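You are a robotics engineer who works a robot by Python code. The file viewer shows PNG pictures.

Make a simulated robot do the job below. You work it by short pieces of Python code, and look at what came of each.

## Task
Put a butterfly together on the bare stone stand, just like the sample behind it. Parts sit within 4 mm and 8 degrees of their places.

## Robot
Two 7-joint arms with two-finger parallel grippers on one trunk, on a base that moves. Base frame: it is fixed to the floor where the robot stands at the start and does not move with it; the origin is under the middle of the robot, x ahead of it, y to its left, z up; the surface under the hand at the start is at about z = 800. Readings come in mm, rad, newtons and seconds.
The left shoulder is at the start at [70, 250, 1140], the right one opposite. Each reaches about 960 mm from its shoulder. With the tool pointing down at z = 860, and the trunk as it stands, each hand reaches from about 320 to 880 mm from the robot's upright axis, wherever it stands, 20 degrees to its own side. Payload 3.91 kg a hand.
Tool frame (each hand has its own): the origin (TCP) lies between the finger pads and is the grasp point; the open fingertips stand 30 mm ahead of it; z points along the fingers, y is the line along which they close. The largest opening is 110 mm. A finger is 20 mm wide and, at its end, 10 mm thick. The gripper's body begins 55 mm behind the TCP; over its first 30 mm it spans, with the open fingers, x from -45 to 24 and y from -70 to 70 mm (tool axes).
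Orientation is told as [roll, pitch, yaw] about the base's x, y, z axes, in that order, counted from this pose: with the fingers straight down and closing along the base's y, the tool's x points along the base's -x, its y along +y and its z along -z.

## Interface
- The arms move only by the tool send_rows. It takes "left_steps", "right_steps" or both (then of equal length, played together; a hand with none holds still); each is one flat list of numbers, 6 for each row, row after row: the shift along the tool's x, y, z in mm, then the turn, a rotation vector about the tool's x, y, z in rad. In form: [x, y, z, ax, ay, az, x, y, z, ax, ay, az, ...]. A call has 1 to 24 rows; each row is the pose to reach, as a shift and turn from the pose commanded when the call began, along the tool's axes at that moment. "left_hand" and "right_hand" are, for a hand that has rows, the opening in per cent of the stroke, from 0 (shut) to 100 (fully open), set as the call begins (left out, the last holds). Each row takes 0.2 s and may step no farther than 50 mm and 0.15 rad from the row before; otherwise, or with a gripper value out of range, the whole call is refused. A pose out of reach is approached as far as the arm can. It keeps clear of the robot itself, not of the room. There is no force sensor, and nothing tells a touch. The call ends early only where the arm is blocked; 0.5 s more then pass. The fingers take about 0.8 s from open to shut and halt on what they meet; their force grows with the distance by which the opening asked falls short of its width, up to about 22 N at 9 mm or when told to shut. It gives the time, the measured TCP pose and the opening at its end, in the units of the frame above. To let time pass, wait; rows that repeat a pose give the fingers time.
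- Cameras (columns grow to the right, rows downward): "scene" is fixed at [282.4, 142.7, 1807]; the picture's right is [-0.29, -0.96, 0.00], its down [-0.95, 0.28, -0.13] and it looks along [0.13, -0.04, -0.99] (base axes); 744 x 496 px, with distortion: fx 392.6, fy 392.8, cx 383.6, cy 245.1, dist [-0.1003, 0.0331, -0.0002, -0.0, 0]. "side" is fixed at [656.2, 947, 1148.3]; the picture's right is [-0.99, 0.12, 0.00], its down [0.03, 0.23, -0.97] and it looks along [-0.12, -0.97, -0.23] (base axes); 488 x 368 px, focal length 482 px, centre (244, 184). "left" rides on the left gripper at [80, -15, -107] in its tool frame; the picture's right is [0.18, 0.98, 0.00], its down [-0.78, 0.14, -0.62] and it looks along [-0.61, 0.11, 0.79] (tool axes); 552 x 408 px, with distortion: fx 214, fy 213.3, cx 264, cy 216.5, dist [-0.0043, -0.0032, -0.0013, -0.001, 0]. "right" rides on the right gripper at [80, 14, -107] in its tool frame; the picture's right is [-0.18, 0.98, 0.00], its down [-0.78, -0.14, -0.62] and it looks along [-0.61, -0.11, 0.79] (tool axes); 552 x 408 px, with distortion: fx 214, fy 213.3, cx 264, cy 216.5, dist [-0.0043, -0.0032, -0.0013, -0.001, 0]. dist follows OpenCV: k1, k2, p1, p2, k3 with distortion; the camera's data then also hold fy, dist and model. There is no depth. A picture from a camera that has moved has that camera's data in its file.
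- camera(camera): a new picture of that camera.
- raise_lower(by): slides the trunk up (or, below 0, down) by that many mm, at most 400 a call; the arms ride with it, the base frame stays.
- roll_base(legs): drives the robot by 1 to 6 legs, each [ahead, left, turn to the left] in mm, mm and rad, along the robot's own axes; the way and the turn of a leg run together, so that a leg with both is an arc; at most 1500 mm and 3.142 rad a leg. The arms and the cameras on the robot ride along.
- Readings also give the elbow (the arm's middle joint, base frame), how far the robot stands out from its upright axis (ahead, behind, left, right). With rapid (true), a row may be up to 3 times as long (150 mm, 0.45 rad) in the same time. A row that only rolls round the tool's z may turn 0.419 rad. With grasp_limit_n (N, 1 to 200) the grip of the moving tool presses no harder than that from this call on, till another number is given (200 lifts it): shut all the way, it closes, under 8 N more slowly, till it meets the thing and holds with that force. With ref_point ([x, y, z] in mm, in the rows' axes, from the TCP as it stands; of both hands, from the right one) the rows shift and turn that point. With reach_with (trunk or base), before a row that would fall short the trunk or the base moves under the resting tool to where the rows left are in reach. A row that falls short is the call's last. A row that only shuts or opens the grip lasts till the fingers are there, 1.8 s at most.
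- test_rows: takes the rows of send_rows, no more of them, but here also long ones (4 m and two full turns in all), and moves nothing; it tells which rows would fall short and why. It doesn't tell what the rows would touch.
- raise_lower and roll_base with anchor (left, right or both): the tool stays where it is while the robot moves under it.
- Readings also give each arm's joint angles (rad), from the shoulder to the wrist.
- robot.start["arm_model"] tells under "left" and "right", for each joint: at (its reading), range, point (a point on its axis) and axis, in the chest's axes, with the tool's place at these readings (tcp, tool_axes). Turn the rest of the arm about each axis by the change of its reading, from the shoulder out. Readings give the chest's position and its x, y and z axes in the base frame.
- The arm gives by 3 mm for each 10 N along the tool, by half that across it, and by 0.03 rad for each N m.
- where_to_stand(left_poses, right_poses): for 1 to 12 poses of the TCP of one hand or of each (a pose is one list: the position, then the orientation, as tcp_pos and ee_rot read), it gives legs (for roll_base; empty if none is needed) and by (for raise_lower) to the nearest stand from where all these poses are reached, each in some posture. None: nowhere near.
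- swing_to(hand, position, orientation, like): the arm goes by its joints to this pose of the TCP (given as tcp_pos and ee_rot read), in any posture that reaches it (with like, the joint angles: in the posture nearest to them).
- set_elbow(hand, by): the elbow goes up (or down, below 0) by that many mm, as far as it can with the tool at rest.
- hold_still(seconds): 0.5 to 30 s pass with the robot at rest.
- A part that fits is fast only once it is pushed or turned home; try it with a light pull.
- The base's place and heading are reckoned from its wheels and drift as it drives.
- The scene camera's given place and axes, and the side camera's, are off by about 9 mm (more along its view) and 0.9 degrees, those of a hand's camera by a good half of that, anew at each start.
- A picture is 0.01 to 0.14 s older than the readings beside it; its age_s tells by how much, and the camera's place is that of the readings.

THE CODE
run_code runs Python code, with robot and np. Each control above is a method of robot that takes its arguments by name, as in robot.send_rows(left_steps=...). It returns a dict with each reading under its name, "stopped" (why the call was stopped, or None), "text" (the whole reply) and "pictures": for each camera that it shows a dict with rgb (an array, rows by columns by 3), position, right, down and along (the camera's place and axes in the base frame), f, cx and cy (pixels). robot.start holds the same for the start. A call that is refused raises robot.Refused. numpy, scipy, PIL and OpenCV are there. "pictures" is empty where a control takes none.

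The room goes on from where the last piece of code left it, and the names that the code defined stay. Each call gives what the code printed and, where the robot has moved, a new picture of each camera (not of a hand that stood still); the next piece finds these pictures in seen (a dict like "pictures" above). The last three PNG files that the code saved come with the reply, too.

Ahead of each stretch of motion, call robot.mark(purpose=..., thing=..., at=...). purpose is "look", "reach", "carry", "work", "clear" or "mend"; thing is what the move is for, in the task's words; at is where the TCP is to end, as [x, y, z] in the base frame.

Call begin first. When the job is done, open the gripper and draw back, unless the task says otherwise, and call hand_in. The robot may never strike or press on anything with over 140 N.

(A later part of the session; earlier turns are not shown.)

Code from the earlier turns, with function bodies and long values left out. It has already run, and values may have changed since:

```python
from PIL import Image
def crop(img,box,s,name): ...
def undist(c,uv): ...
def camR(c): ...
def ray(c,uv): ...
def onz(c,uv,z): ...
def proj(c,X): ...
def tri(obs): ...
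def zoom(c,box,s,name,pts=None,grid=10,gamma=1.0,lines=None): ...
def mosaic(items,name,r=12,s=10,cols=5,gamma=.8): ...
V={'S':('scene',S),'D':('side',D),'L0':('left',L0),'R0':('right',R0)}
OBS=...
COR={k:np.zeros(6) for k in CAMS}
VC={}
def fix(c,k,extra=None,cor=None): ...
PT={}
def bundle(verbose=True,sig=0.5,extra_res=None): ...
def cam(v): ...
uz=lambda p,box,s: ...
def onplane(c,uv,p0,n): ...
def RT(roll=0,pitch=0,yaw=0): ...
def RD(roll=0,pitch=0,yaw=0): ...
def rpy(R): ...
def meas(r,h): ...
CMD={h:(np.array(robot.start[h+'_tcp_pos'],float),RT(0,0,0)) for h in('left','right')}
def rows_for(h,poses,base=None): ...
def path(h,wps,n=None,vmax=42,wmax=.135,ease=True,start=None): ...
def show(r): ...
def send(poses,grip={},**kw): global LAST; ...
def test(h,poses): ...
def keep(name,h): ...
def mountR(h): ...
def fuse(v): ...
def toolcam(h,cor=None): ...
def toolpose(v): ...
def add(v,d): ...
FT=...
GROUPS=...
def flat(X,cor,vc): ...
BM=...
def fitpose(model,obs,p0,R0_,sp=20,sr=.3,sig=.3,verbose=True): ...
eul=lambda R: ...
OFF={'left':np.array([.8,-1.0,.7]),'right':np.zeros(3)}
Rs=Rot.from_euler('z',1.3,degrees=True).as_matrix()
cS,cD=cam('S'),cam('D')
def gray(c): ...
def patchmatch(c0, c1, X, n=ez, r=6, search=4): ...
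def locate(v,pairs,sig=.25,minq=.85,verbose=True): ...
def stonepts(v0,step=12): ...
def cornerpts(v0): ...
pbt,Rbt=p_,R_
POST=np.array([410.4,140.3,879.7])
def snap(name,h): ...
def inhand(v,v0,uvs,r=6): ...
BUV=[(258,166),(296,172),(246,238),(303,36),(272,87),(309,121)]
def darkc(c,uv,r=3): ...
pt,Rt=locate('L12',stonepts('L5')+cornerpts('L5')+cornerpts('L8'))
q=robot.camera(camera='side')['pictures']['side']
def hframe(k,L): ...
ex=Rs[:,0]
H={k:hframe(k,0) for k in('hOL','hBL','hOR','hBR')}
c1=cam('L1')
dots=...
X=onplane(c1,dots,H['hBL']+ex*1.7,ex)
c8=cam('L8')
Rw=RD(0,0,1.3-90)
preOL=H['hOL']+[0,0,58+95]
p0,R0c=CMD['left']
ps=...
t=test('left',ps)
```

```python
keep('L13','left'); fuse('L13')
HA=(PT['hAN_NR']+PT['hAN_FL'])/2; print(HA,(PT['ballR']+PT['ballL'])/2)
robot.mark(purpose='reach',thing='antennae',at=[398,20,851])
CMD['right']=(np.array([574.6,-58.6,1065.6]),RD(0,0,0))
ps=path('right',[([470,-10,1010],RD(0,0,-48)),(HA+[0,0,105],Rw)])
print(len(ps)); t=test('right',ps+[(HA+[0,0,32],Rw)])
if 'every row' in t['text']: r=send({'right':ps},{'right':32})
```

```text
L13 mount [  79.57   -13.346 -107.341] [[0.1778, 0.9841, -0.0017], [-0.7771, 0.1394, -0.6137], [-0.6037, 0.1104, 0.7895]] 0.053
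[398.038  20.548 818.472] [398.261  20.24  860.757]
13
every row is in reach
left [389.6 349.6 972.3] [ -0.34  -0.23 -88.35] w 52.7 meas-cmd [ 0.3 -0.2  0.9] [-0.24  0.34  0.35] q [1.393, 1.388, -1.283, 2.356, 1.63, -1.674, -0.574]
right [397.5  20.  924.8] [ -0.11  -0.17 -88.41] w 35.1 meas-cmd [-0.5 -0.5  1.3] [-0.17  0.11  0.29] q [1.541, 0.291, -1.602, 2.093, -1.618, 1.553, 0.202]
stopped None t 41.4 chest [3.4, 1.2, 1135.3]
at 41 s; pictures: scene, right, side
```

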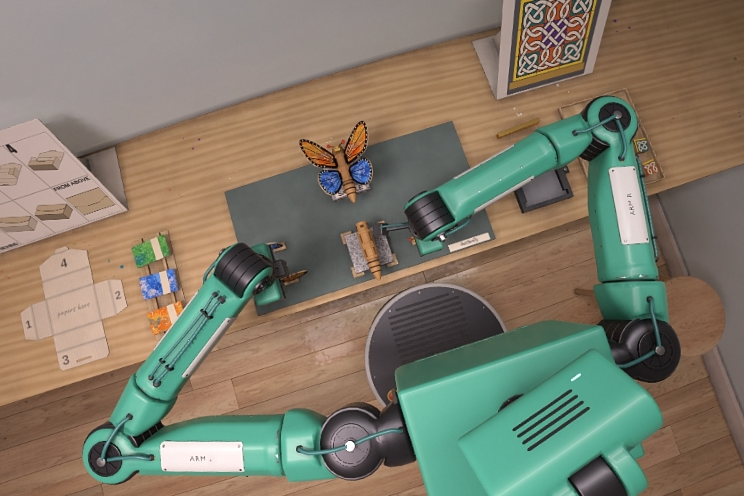

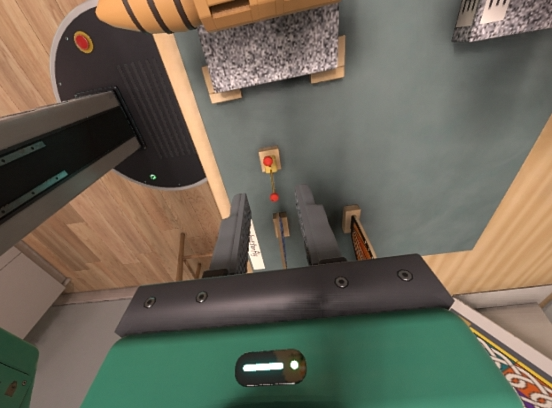

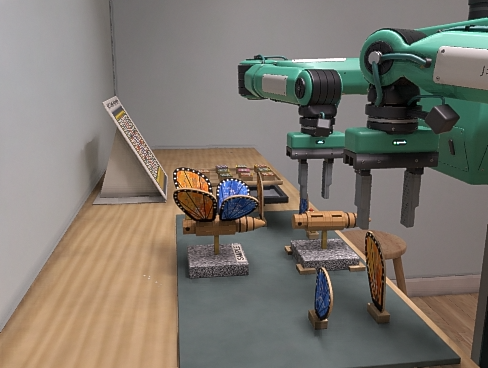

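```python
keep('R1','right'); fuse('R1'); c=cam('R1')
names=[n for n in PT if 0<proj(c,PT[n])[0][0]<552 and 0<proj(c,PT[n])[0][1]<262 and n[:2] in('br','st','hO','hB','hA','ba','ma','ss')]
print(names)
mosaic([(c,proj(c,PT[n])[0],n) for n in names],'a.png',r=10,s=11,cols=6,gamma=.7)
zoom(c,(220,135,330,250),11,'b.png',gamma=.7,grid=5)
c=cam('L13')
names=[n for n in PT if 0<proj(c,PT[n])[0][0]<552 and 0<proj(c,PT[n])[0][1]<250 and n[:2] in('br','st','hO','hB','hA','ba','ma','ss')]
mosaic([(c,proj(c,PT[n])[0],n) for n in names],'c.png',r=10,s=11,cols=6,gamma=.6)
```

```text
R1 mount [  79.632   13.413 -106.966] [[-0.1785, 0.9839, -0.0022], [-0.7742, -0.1418, -0.6169], [-0.6073, -0.1084, 0.787]] 0.037
['matFR', 'brFR', 'stFR', 'stNR', 'ballR', 'ballL', 'hOR_NL', 'hOR_NR', 'hOR_FL', 'ssNR', 'ssFL', 'brNR', 'hBR_NR', 'hBR_NL', 'hAN_NR', 'hAN_NL', 'hAN_FL']
at 41 s; pictures: a.png, b.png, c.png
```

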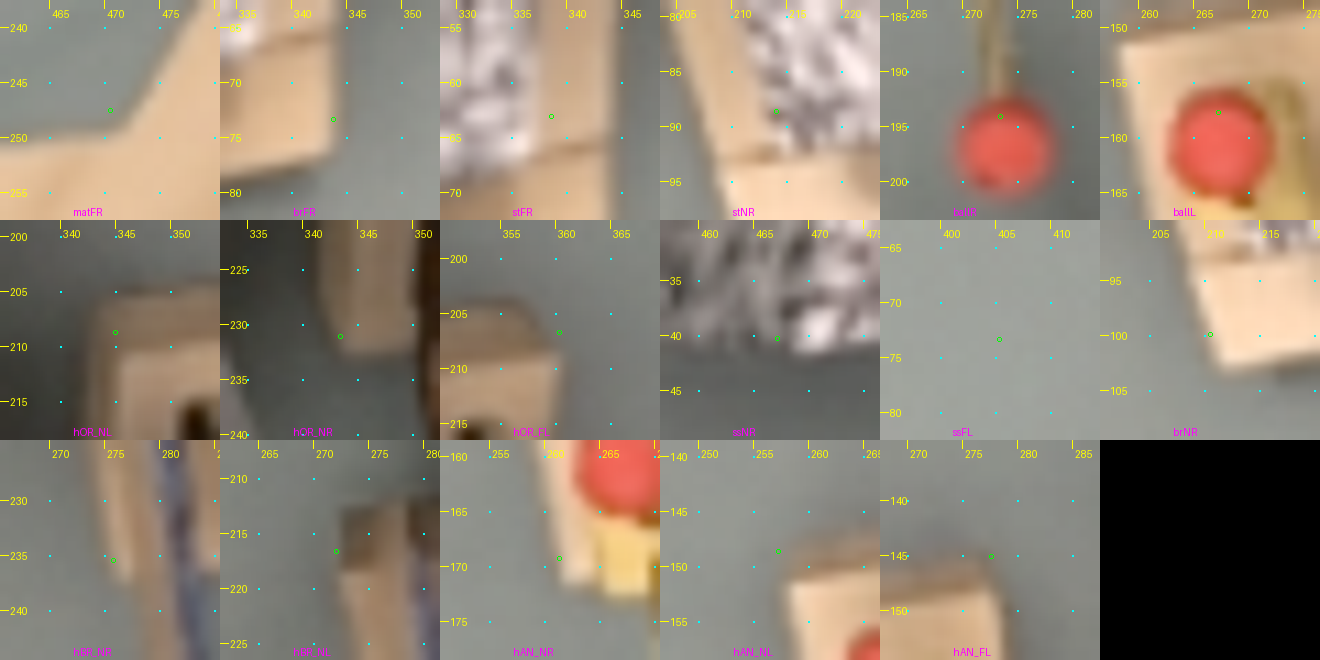

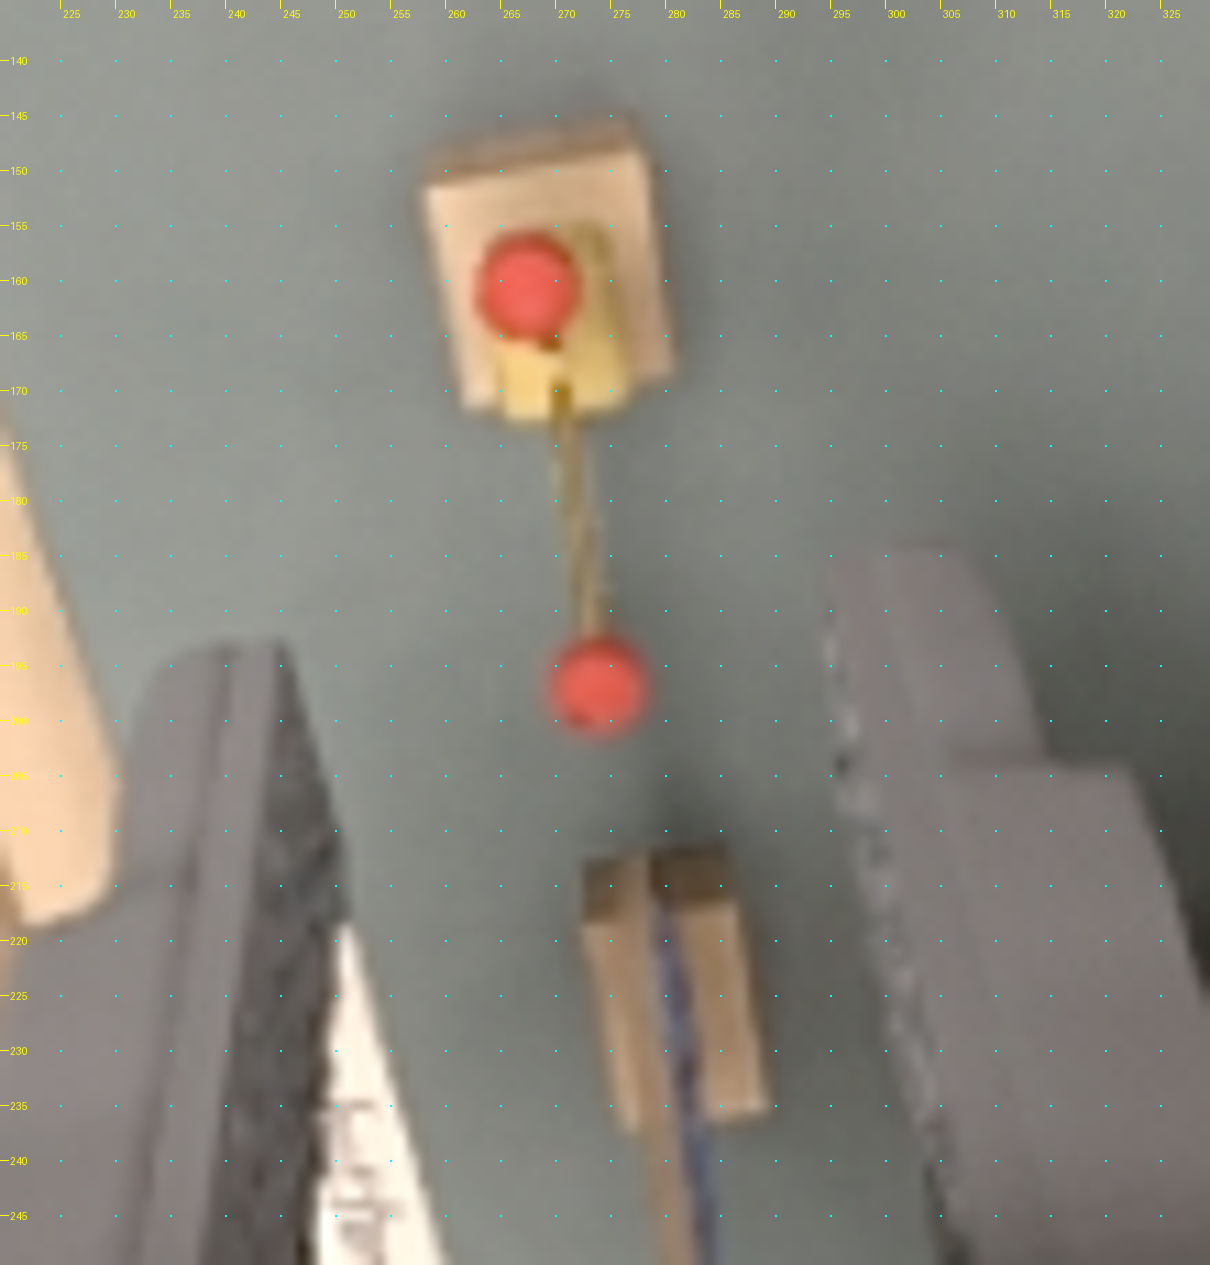

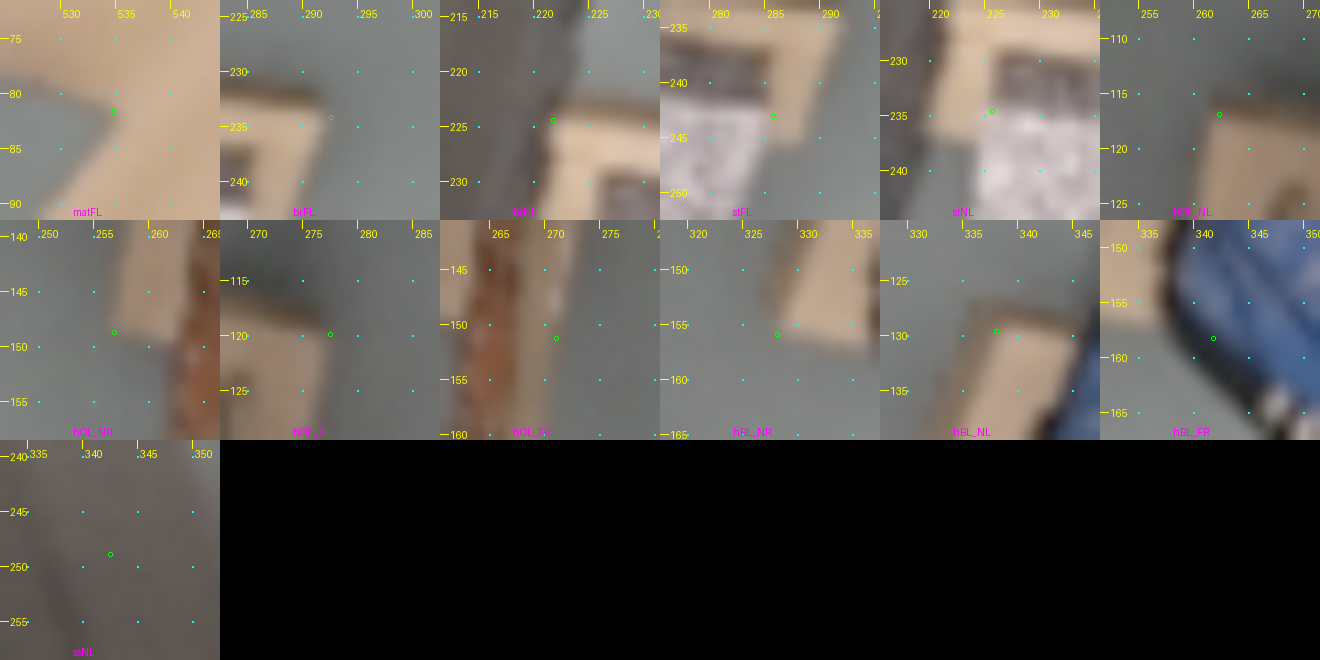

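```python
add('R1',{'matFR':(471.7,249.3),'brFR':(343.7,76.4),'stFR':(337.3,66.2),'stNR':(214.3,92.3),'brNR':(211.4,103.1),'ballR':(273.8,197),'ballL':(267.5,160.5),'hOR_NL':(345.2,210.6),'hOR_NR':(343.6,232.7),'hOR_FL':(360.5,208.9),
'hBR_NR':(275.8,237.5),'hBR_NL':(272.4,218.4),'hAN_NR':(261.6,171.7),'hAN_NL':(258,151.6),'hAN_FL':(277.8,148.2)})
add('L13',{'matFL':(535.2,82),'brFL':(292.2,233.8),'brNL':(221.5,224.4),'stFL':(285.4,242.7),'stNL':(224.6,234.8),'hOL_NL':(261.7,117.2),'hOL_NR':(256.8,148.9),'hOL_FL':(277.3,119.8),'hBL_NR':(328.4,155.5),'hBL_NL':(337.9,128.7)})
OBS.pop('ssNR'); GROUPS[2].remove('ssNR')
FT['right'].append(((8.8,-17.55,30),(245.3,192.6)))
def rebundle():
    global V,cS,cD
    Vall=V; V={v:Vall[v] for v in Vall if any(v in o for o in OBS.values())}
    try: s=bundle(verbose=False,extra_res=flat)
    finally: V=Vall
    cS,cD=cam('S'),cam('D'); print({k:COR[k].round(4).tolist() for k in COR})
    for h in FT: print(h,(proj(toolcam(h),[a for a,b in FT[h]])-np.array([b for a,b in FT[h]])).round(1).tolist())
def resid(v): print(v,VC[v],{n:(proj(cam(v),PT[n])[0]-OBS[n][v]).round(1).tolist() for n in OBS if v in OBS[n]})
rebundle()
for v in('R0','R1','L13'): resid(v)
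print(PT['post'],np.mean([PT[n] for n in('stFL','stFR','stNR','stNL')],0))
pt,Rt=toolpose('R1'); print(pt,np.degrees(rpy(Rt)),pt-CMD['right'][0])
HA=(PT['hAN_NR']+PT['hAN_FL'])/2; print(HA,(PT['ballR']+PT['ballL'])/2,PT['ballL']-PT['ballR'])
for k in H: H[k]=hframe(k,0); print(k,H[k])
```

```text
{'scene': [0.4852, -0.7114, 5.1363, -0.0036, 0.0036, -0.0001], 'side': [1.3032, -1.5428, 5.8453, -0.0078, -0.0025, -0.0063], 'left': [-2.8365, 1.056, 2.0336, 0.0024, 0.0039, 0.0001], 'right': [-4.3564, -5.862, -4.0455, 0.0082, -0.0013, 0.0007]}
left [[1.0, 0.9], [-0.4, 0.1], [-0.6, -0.2]]
right [[-0.1, 0.1], [-0.5, -0.1], [0.2, 0.3]]
R0 [ 0.38   0.15  -0.072 -0.     0.002  0.   ] {'matFR': [0.1, 0.1], 'brFR': [-0.2, 0.3], 'stail': [0.3, -0.3], 'sballR': [0.0, -0.0], 'sballL': [-0.0, 0.2], 'hOR_NL': [-0.0, -0.1], 'hOR_NR': [0.1, 0.0], 'hOR_FL': [-0.0, 0.2], 'ssFR': [0.1, 0.1], 'speck1': [-0.0, 0.0], 'bhole': [0.1, 0.2], 'sr1': [0.2, -0.2], 'sr2': [0.0, -0.0], 'sr3': [-0.1, -0.3], 'sr4': [-0.2, -0.1]}
R1 [-0.032 -1.02  -0.263  0.003 -0.001  0.   ] {'matFR': [-0.2, -0.0], 'brFR': [-0.2, 0.1], 'stFR': [0.5, 0.2], 'stNR': [0.1, -0.1], 'ballR': [-0.1, -0.3], 'ballL': [-0.1, 0.1], 'hOR_NL': [0.0, 0.1], 'hOR_NR': [0.1, 0.2], 'hOR_FL': [-0.0, -0.2], 'brNR': [-0.3, 0.1], 'hBR_NR': [0.2, -0.2], 'hBR_NL': [-0.0, 0.2], 'hAN_NR': [-0.0, -0.0], 'hAN_NL': [-0.3, -0.3], 'hAN_FL': [0.1, -0.4]}
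L13 [ 0.093  0.06   0.259 -0.001  0.    -0.   ] {'matFL': [-0.1, -0.1], 'brFL': [0.1, 0.3], 'brNL': [-0.0, -0.0], 'stFL': [0.1, 0.2], 'stNL': [0.7, -0.2], 'hOL_NL': [0.2, -0.3], 'hOL_NR': [-0.2, -0.2], 'hOL_FL': [-0.1, -0.0], 'hBL_NR': [-0.3, 0.1], 'hBL_NL': [0.0, 0.5]}
[410.304 139.981 880.06 ] [409.851 139.935 828.516]
[397.545  20.873 924.227] [ -0.042  -0.106 -88.34 ] [-0.493  0.325  0.756]
[397.894  19.961 818.785] [398.173  19.62  861.01 ] [-0.676 35.951 -0.157]
hOL [390.474 350.081 818.781]
hBL [479.869 357.886 818.748]
hOR [490.146 -77.157 818.845]
hBR [400.2   -73.474 818.888]
at 41 s; pictures: none, as the robot has not moved
```

```python
def corr(h,v,pgoal,Rgoal):
    pt,Rt=toolpose(v); pc,Rc=CMD[h]
    return pc+(np.array(pgoal)-pt), Rgoal@Rt.T@Rc
pA=np.array([398.0,19.8,851.3])
g=corr('right','R1',pA,Rw)
r=send({'right':path('right',[g],n=4)})
snap('R2','right')
pt,Rt=locate('R2',cornerpts('R1')+[('R1',X) for _,X in stonepts('R1')]); print(pt,np.degrees(rpy(Rt)))
zoom(V['R2'][1],(220,135,330,260),10,'a.png',gamma=.6,grid=5,pts=proj(cam('R2'),[PT[n] for n in('ballL','ballR','hAN_NL','hAN_FL','hAN_NR')]))
if np.abs(pt-pA).max()<1.8: r=send({'right':[CMD['right']]*2},{'right':0})
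```

```text
left [389.5 349.6 972.3] [ -0.34  -0.23 -88.35] w 52.7 meas-cmd [ 0.2 -0.2  0.9] [-0.24  0.34  0.35] q [1.393, 1.388, -1.283, 2.356, 1.63, -1.674, -0.574]
right [397.7  20.7 849.7] [  0.06   0.23 -88.92] w 35.1 meas-cmd [-0.8  1.2 -0.8] [ 0.12 -0.01  0.14] q [1.435, 0.293, -1.707, 2.061, -1.775, 1.475, 0.197]
stopped None t 42.7 chest [3.4, 1.2, 1135.3]
locate R2 25 of 66 rms 0.08 [-0.172 -0.213 -1.161 -0.001 -0.001  0.002]
[398.893  20.713 851.345] [  0.054   0.255 -88.857]
left [389.5 349.6 972.3] [ -0.34  -0.23 -88.35] w 52.7 meas-cmd [ 0.2 -0.2  0.9] [-0.24  0.34  0.35] q [1.393, 1.388, -1.283, 2.356, 1.63, -1.674, -0.576]
right [397.9  19.7 850.8] [ -0.06   0.17 -88.92] w 11.1 meas-cmd [-0.6  0.2  0.3] [0.06 0.1  0.14] q [1.433, 0.291, -1.707, 2.061, -1.772, 1.477, 0.197]
stopped None t 43.4 chest [3.2, 1.2, 1135.3]
at 43 s; pictures: scene, right, side, a.png
```

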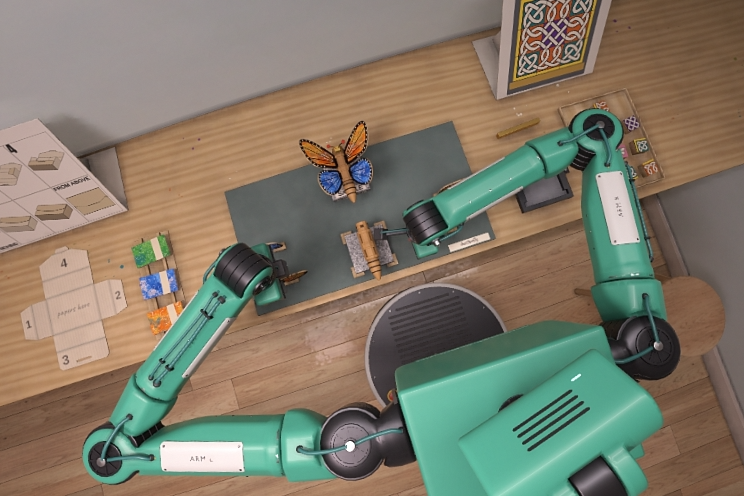

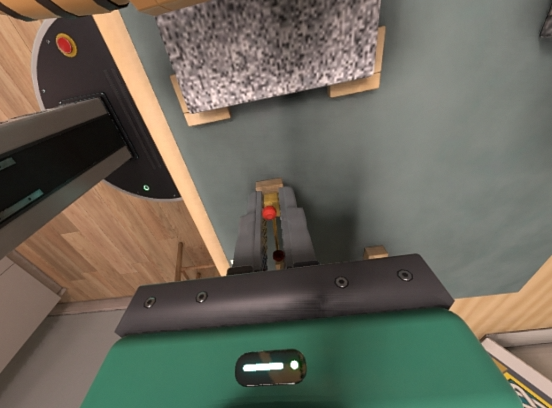

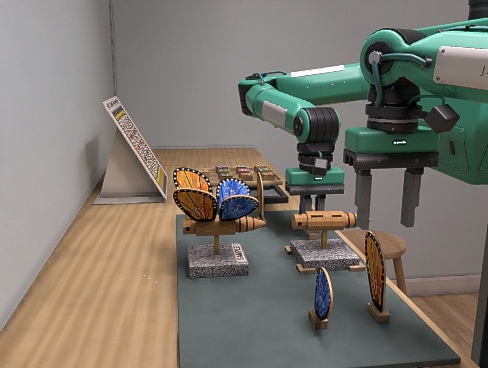

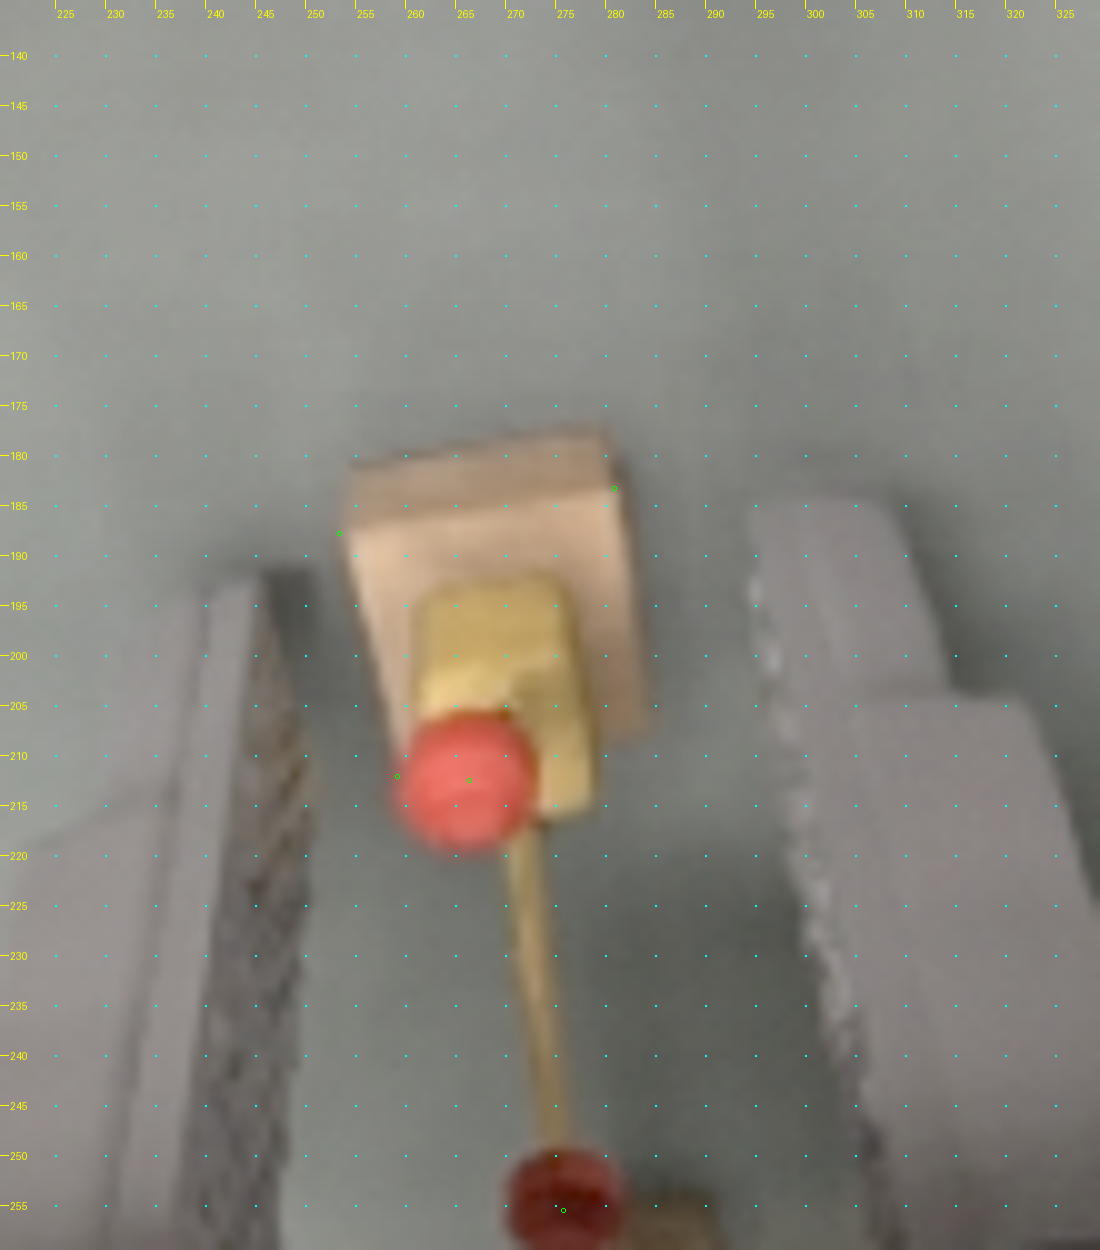

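```python
keep('R3','right'); fuse('R3')
pt3,Rt3=locate('R3',cornerpts('R1')+stonepts('R1')); print(pt3,np.degrees(rpy(Rt3)))
robot.mark(purpose='carry',thing='antennae',at=[457,141,927])
p0,R0c=CMD['right']
r=send({'right':[(p0+[0,0,z],R0c) for z in(3,8,15,27,45,55)]})
```

```text
R3 mount [  79.264   14.478 -108.077] [[-0.1777, 0.9841, 0.0019], [-0.7752, -0.1388, -0.6163], [-0.6062, -0.111, 0.7875]] 0.034
locate R3 24 of 66 rms 0.09 [-0.028 -1.356 -1.244 -0.002 -0.001  0.001]
[398.196  20.936 851.679] [ -0.216   0.071 -88.858]
left [389.5 349.7 972.2] [ -0.34  -0.23 -88.35] w 52.7 meas-cmd [ 0.2 -0.1  0.8] [-0.24  0.34  0.35] q [1.393, 1.388, -1.283, 2.356, 1.63, -1.674, -0.574]
right [396.6  18.9 906.7] [  0.06   0.17 -88.92] w 11.1 meas-cmd [-1.9 -0.6  1.2] [ 0.07 -0.01  0.14] q [1.508, 0.297, -1.621, 2.091, -1.662, 1.538, 0.206]
stopped None t 45.0 chest [3.4, 1.3, 1135.3]
at 45 s; pictures: scene, right, side
```

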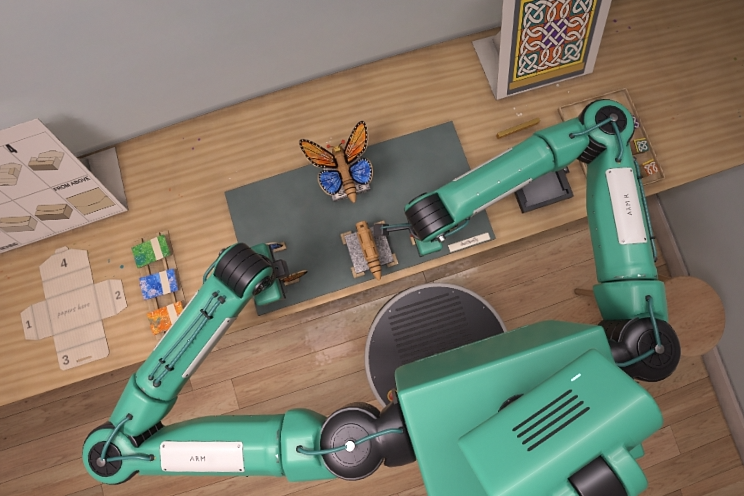

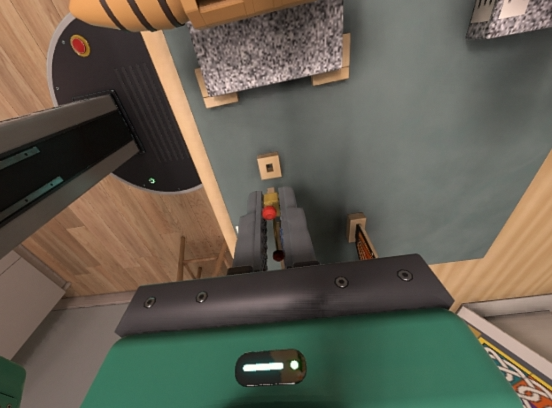

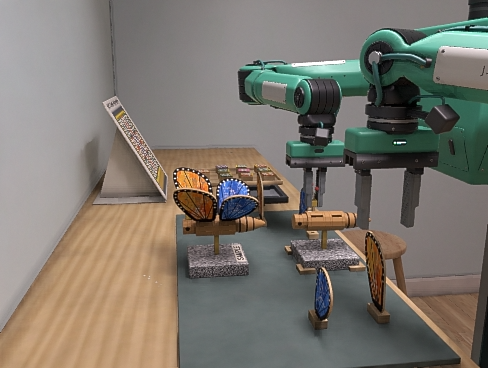

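```python
keep('R4','right'); fuse('R4')
pt,Rt=locate('R4',cornerpts('R1')+stonepts('R1')); print(pt,np.degrees(rpy(Rt)))
tr=toolcam('right')
a=zoom(V['R3'][1],(240,145,305,268),10,None,gamma=.6,grid=5); b=zoom(V['R4'][1],(240,145,305,268),10,None,gamma=.6,grid=5)
M=Image.new('RGB',(a.width*2,a.height)); M.paste(a,(0,0)); M.paste(b,(a.width,0)); M.save('a.png')
zoom(seen['side'],(285,165,365,240),14,'b.png',gamma=.7,grid=5)
print(inhand('R4','R3',[(269,212),(279,254),(271,201)]))
h6=onz(cam('L2'),[(255.7,195.7),(262.7,196.7),(261.8,201.5),(254.8,200.6)],827.6); print(h6,h6.mean(0))
```

```text
R4 mount [  80.438   15.815 -106.143] [[-0.1781, 0.984, 0.0004], [-0.7747, -0.14, -0.6166], [-0.6067, -0.1102, 0.7873]] 0.049
locate R4 30 of 66 rms 0.05 [ 0.722 -0.64  -0.928  0.002 -0.001  0.001]
[398.416  20.165 906.533] [  0.004   0.229 -88.826]
[[-0.0, -0.22], [0.31, -0.49], [0.22, -0.51]]
[[744.117 238.815 827.6  ]
 [744.362 231.237 827.6  ]
 [738.1   230.991 827.6  ]
 [737.744 238.672 827.6  ]] [741.081 234.929 827.6  ]
at 45 s; pictures: a.png, b.png
```

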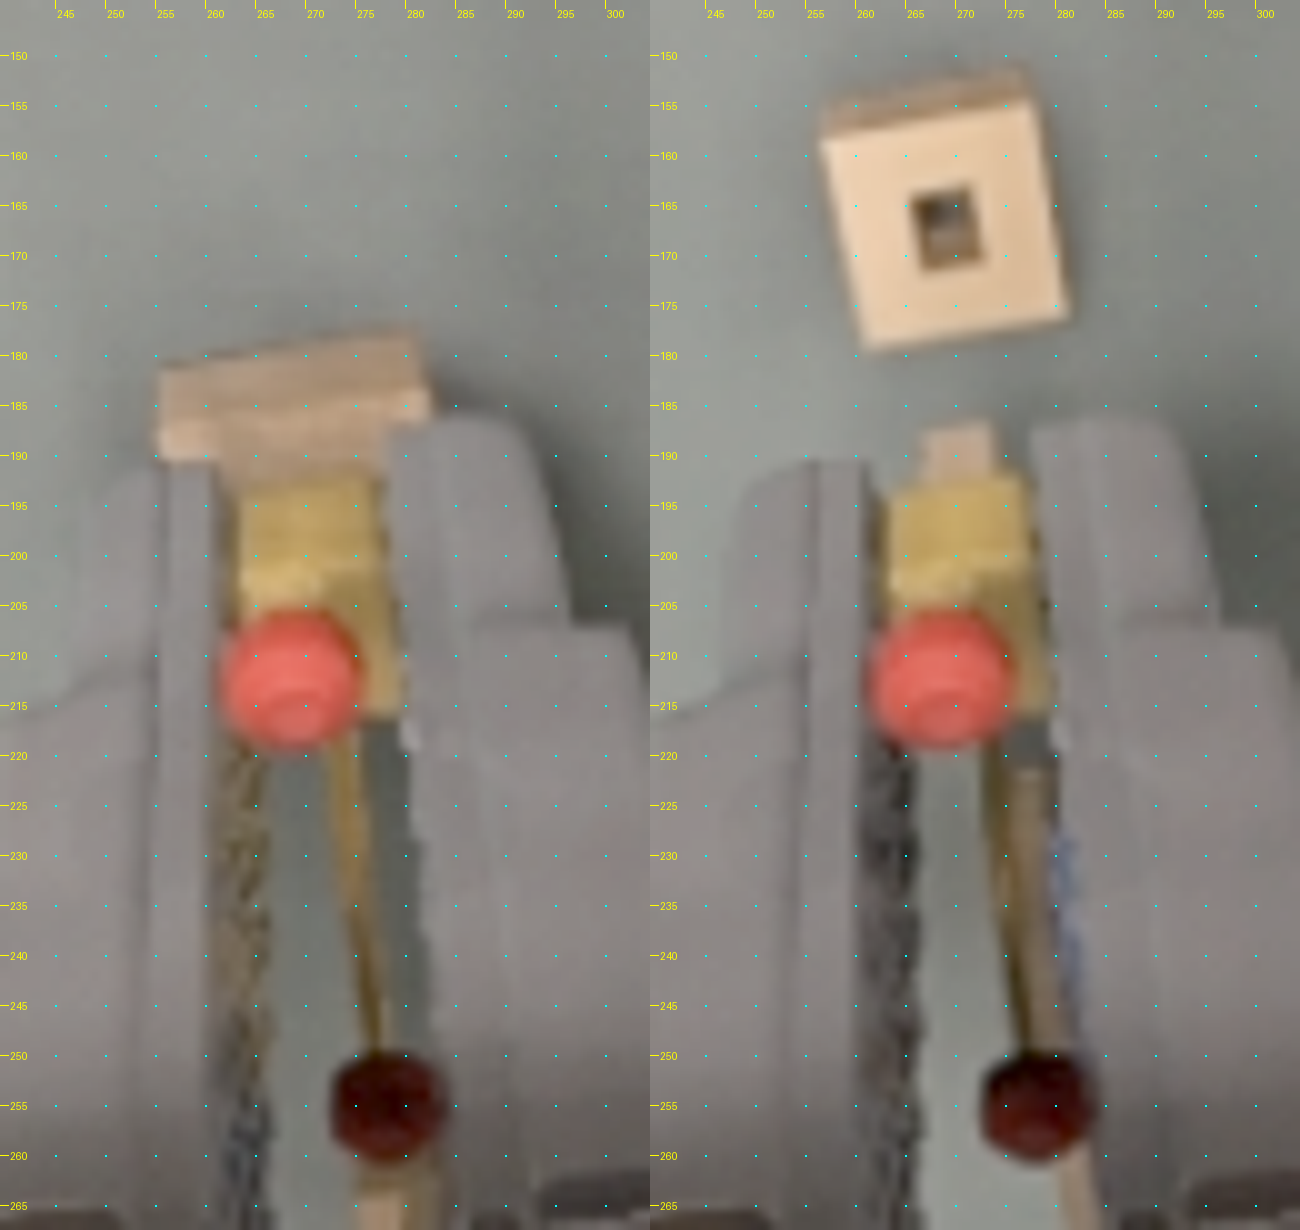

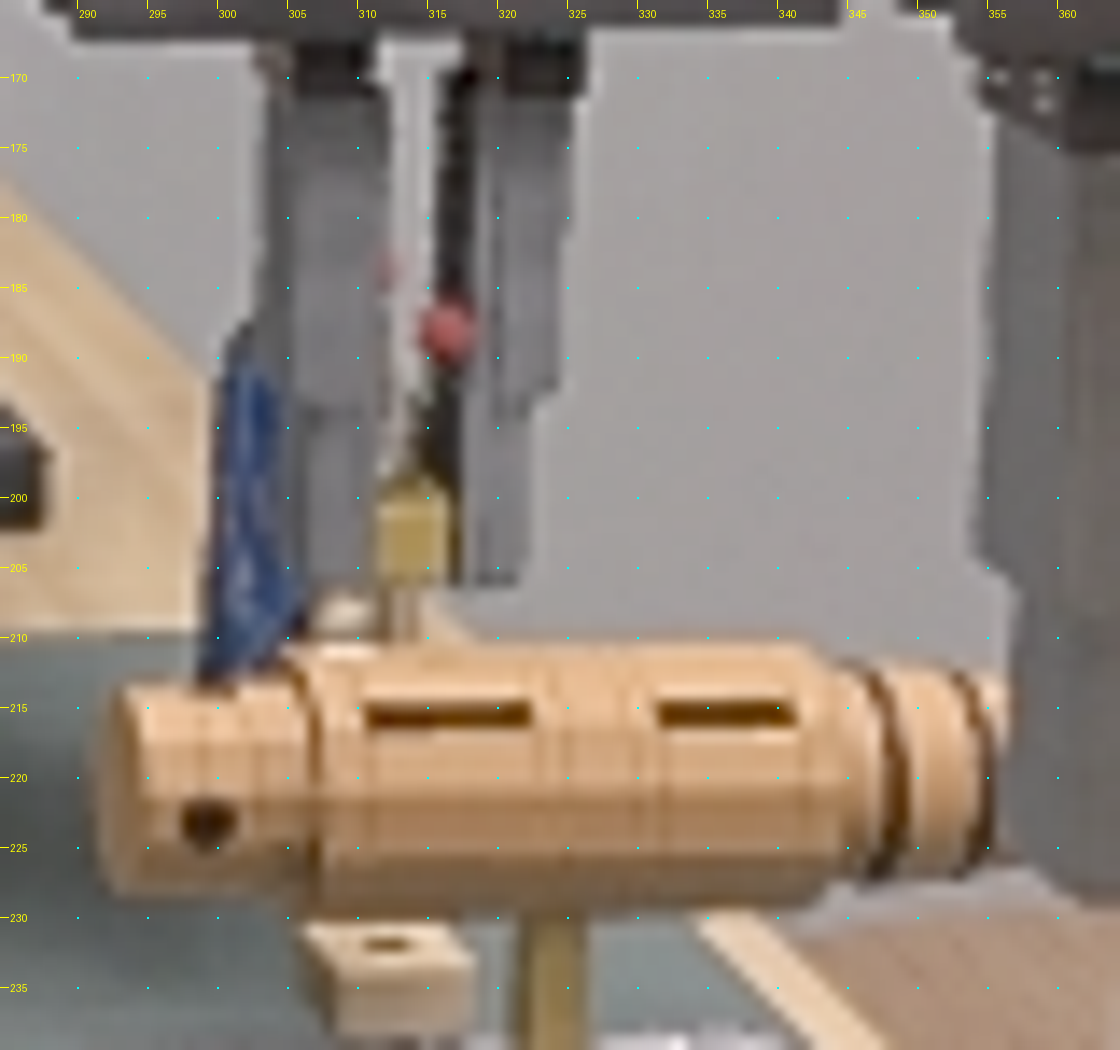

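```python
c=cam('R4')
hh=onz(c,[(265.2,164),(271.8,162.8),(273,170.8),(266.4,171.7)],818.8); print(hh,hh.mean(0))
print('origin in tool',Rt3.T@(HA-pt3))
AM={'L':(0,17.97,42.2),'R':(0,-17.97,42.2)}
Rat=Rw.T@Rs
pa,Ra=fitpose(AM,[(tr,{'L':(268.6,212.2),'R':(278.1,255)})],Rt3.T@(HA-pt3),Rat,sp=(.3,.4,.4),sr=(.01,.004,.004)); print(pa,eul(Rat.T@Ra))
for w in(3.3,3.5):
    print('peg edge',(onplane(tr,[(266.5,187.4),(273.4,186.3)],pa+Ra@[0,w,0],Ra[:,1])-pa)@Ra)
print('cube edge',(onplane(tr,[(262.7,193.8),(276.7,191.7),(262.9,201.7),(277.3,199.9)],pa+Ra@[0,7,0],Ra[:,1])-pa)@Ra)
BODY=fitpose(BM,[(cD,{'sr1':(310.4,215.6),'sr2':(322.3,215.4),'sr3':(331.3,215.4),'sr4':(341.3,215.2)})],np.array([410.3,139.9,882]),Rs,sp=(.5,.3,.5),sr=.005); print(BODY[0],eul(BODY[1]))
HOLE=BODY[0]+BODY[1]@BM['bhole']; print(HOLE)
```

```text
[[394.971  24.038 818.8  ]
 [401.415  24.226 818.8  ]
 [401.412  15.798 818.8  ]
 [394.859  15.893 818.8  ]] [398.164  19.989 818.8  ]
origin in tool [-1.009 -0.197 32.894]
res [-0.   0.1 -0.3 -0.1] 
 sd [0.175 0.324 0.304 0.006 0.004 0.004]
[-1.146  0.355 32.787] [-0.03  0.24  0.07]
peg edge [[ -3.072   3.3   -12.201]
 [  2.572   3.3   -12.145]]
peg edge [[ -3.041   3.5   -11.846]
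 [  2.59    3.5   -11.79 ]]
cube edge [[-5.485  7.     2.925]
 [ 5.018  7.     3.153]
 [-5.334  7.    13.607]
 [ 4.869  7.    14.199]]
res [-0.2  0.4  0.2  0.2 -0.3 -0.1 -0.2 -0.3] 
 sd [0.259 0.292 0.259 0.005 0.005 0.005]
[409.437 139.935 882.433] [ 0.02 -0.25  1.29]
[456.172 140.981 895.034]
at 45 s; pictures: none, as the robot has not moved
```

```python
print(PT['sballL'],PT['sballR'],PT['stail'])
tipA=pa+Ra@[-.2,0,-12]
hovA=HOLE+[0,0,18]-Rw@tipA; print(hovA)
g=corr('right','R4',hovA,Rw)
ps=path('right',[([412,48,952],g[1]),([445,115,966],g[1]),g],vmax=32)
print(len(ps)); t=test('right',ps)
if 'every row' in t['text']: r=send({'right':ps})
```

```text
[650.867 163.297 937.444] [651.773 127.312 937.984] [518.375 142.516 883.67 ]
[456.04  142.132 957.821]
7
every row is in reach
left [389.8 349.2 972.9] [ -0.34  -0.11 -88.35] w 52.7 meas-cmd [ 0.5 -0.6  1.5] [-0.12  0.34  0.35] q [1.384, 1.386, -1.29, 2.358, 1.618, -1.665, -0.572]
right [455.1 141.1 956.3] [  0.17  -0.29 -88.92] w 11.1 meas-cmd [-1.  -0.3 -0.5] [-0.16 -0.14  0.01] q [1.581, 0.0, -1.56, 1.677, -1.566, 1.583, 0.087]
stopped None t 46.8 chest [3.3, 1.5, 1140.9]
at 47 s; pictures: scene, right, side
```

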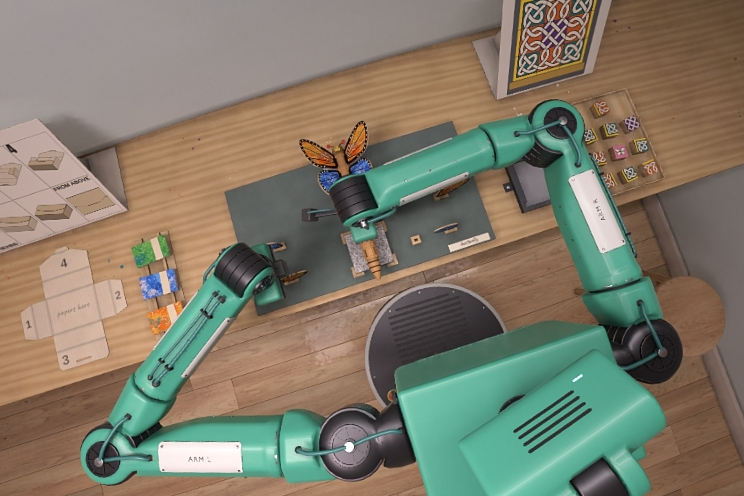

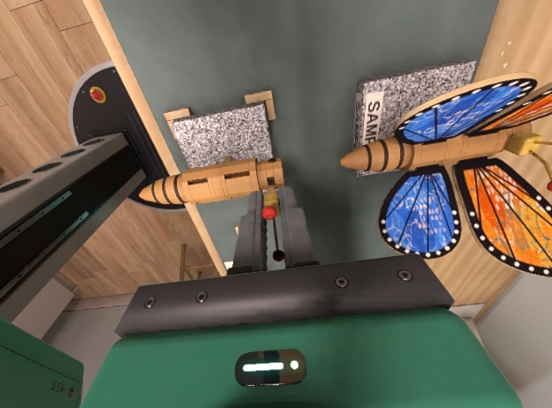

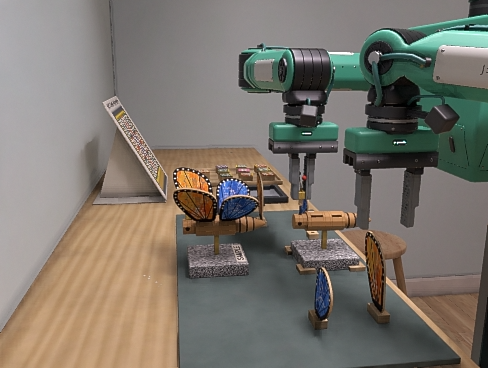

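```python
keep('R5','right'); fuse('R5')
pt,Rt=locate('R5',cornerpts('L5')+stonepts('L5')); print(pt,np.degrees(rpy(Rt)))
c=cam('R5')
def bw(n): return BODY[0]+BODY[1]@np.array(BM[n],float)
zoom(c,(245,148,300,205),18,'a.png',gamma=.7,grid=5,pts=proj(c,[HOLE]))
zoom(c,(130,85,295,215),8,'b.png',gamma=.7,grid=5,pts=proj(c,[bw(n) for n in BM]+[PT[n] for n in('brFL','brNL','stFL','stNL')]))
zoom(c,(330,55,552,280),6,'c.png',gamma=.8,grid=10)
print(inhand('R5','R4',[(269,212),(279,254),(271,201)]))
```

```text
R5 mount [  80.098   14.746 -109.258] [[-0.1783, 0.984, 0.0017], [-0.7761, -0.1395, -0.6149], [-0.6049, -0.111, 0.7886]] 0.047
locate R5 28 of 72 rms 0.09 [ 0.999 -0.992 -0.337  0.002  0.001  0.001]
[456.691 142.284 956.833] [  0.123  -0.106 -88.797]
[[-0.27, 0.15], [-0.28, 0.48], [-0.1, 0.38]]
at 47 s; pictures: a.png, b.png, c.png
```

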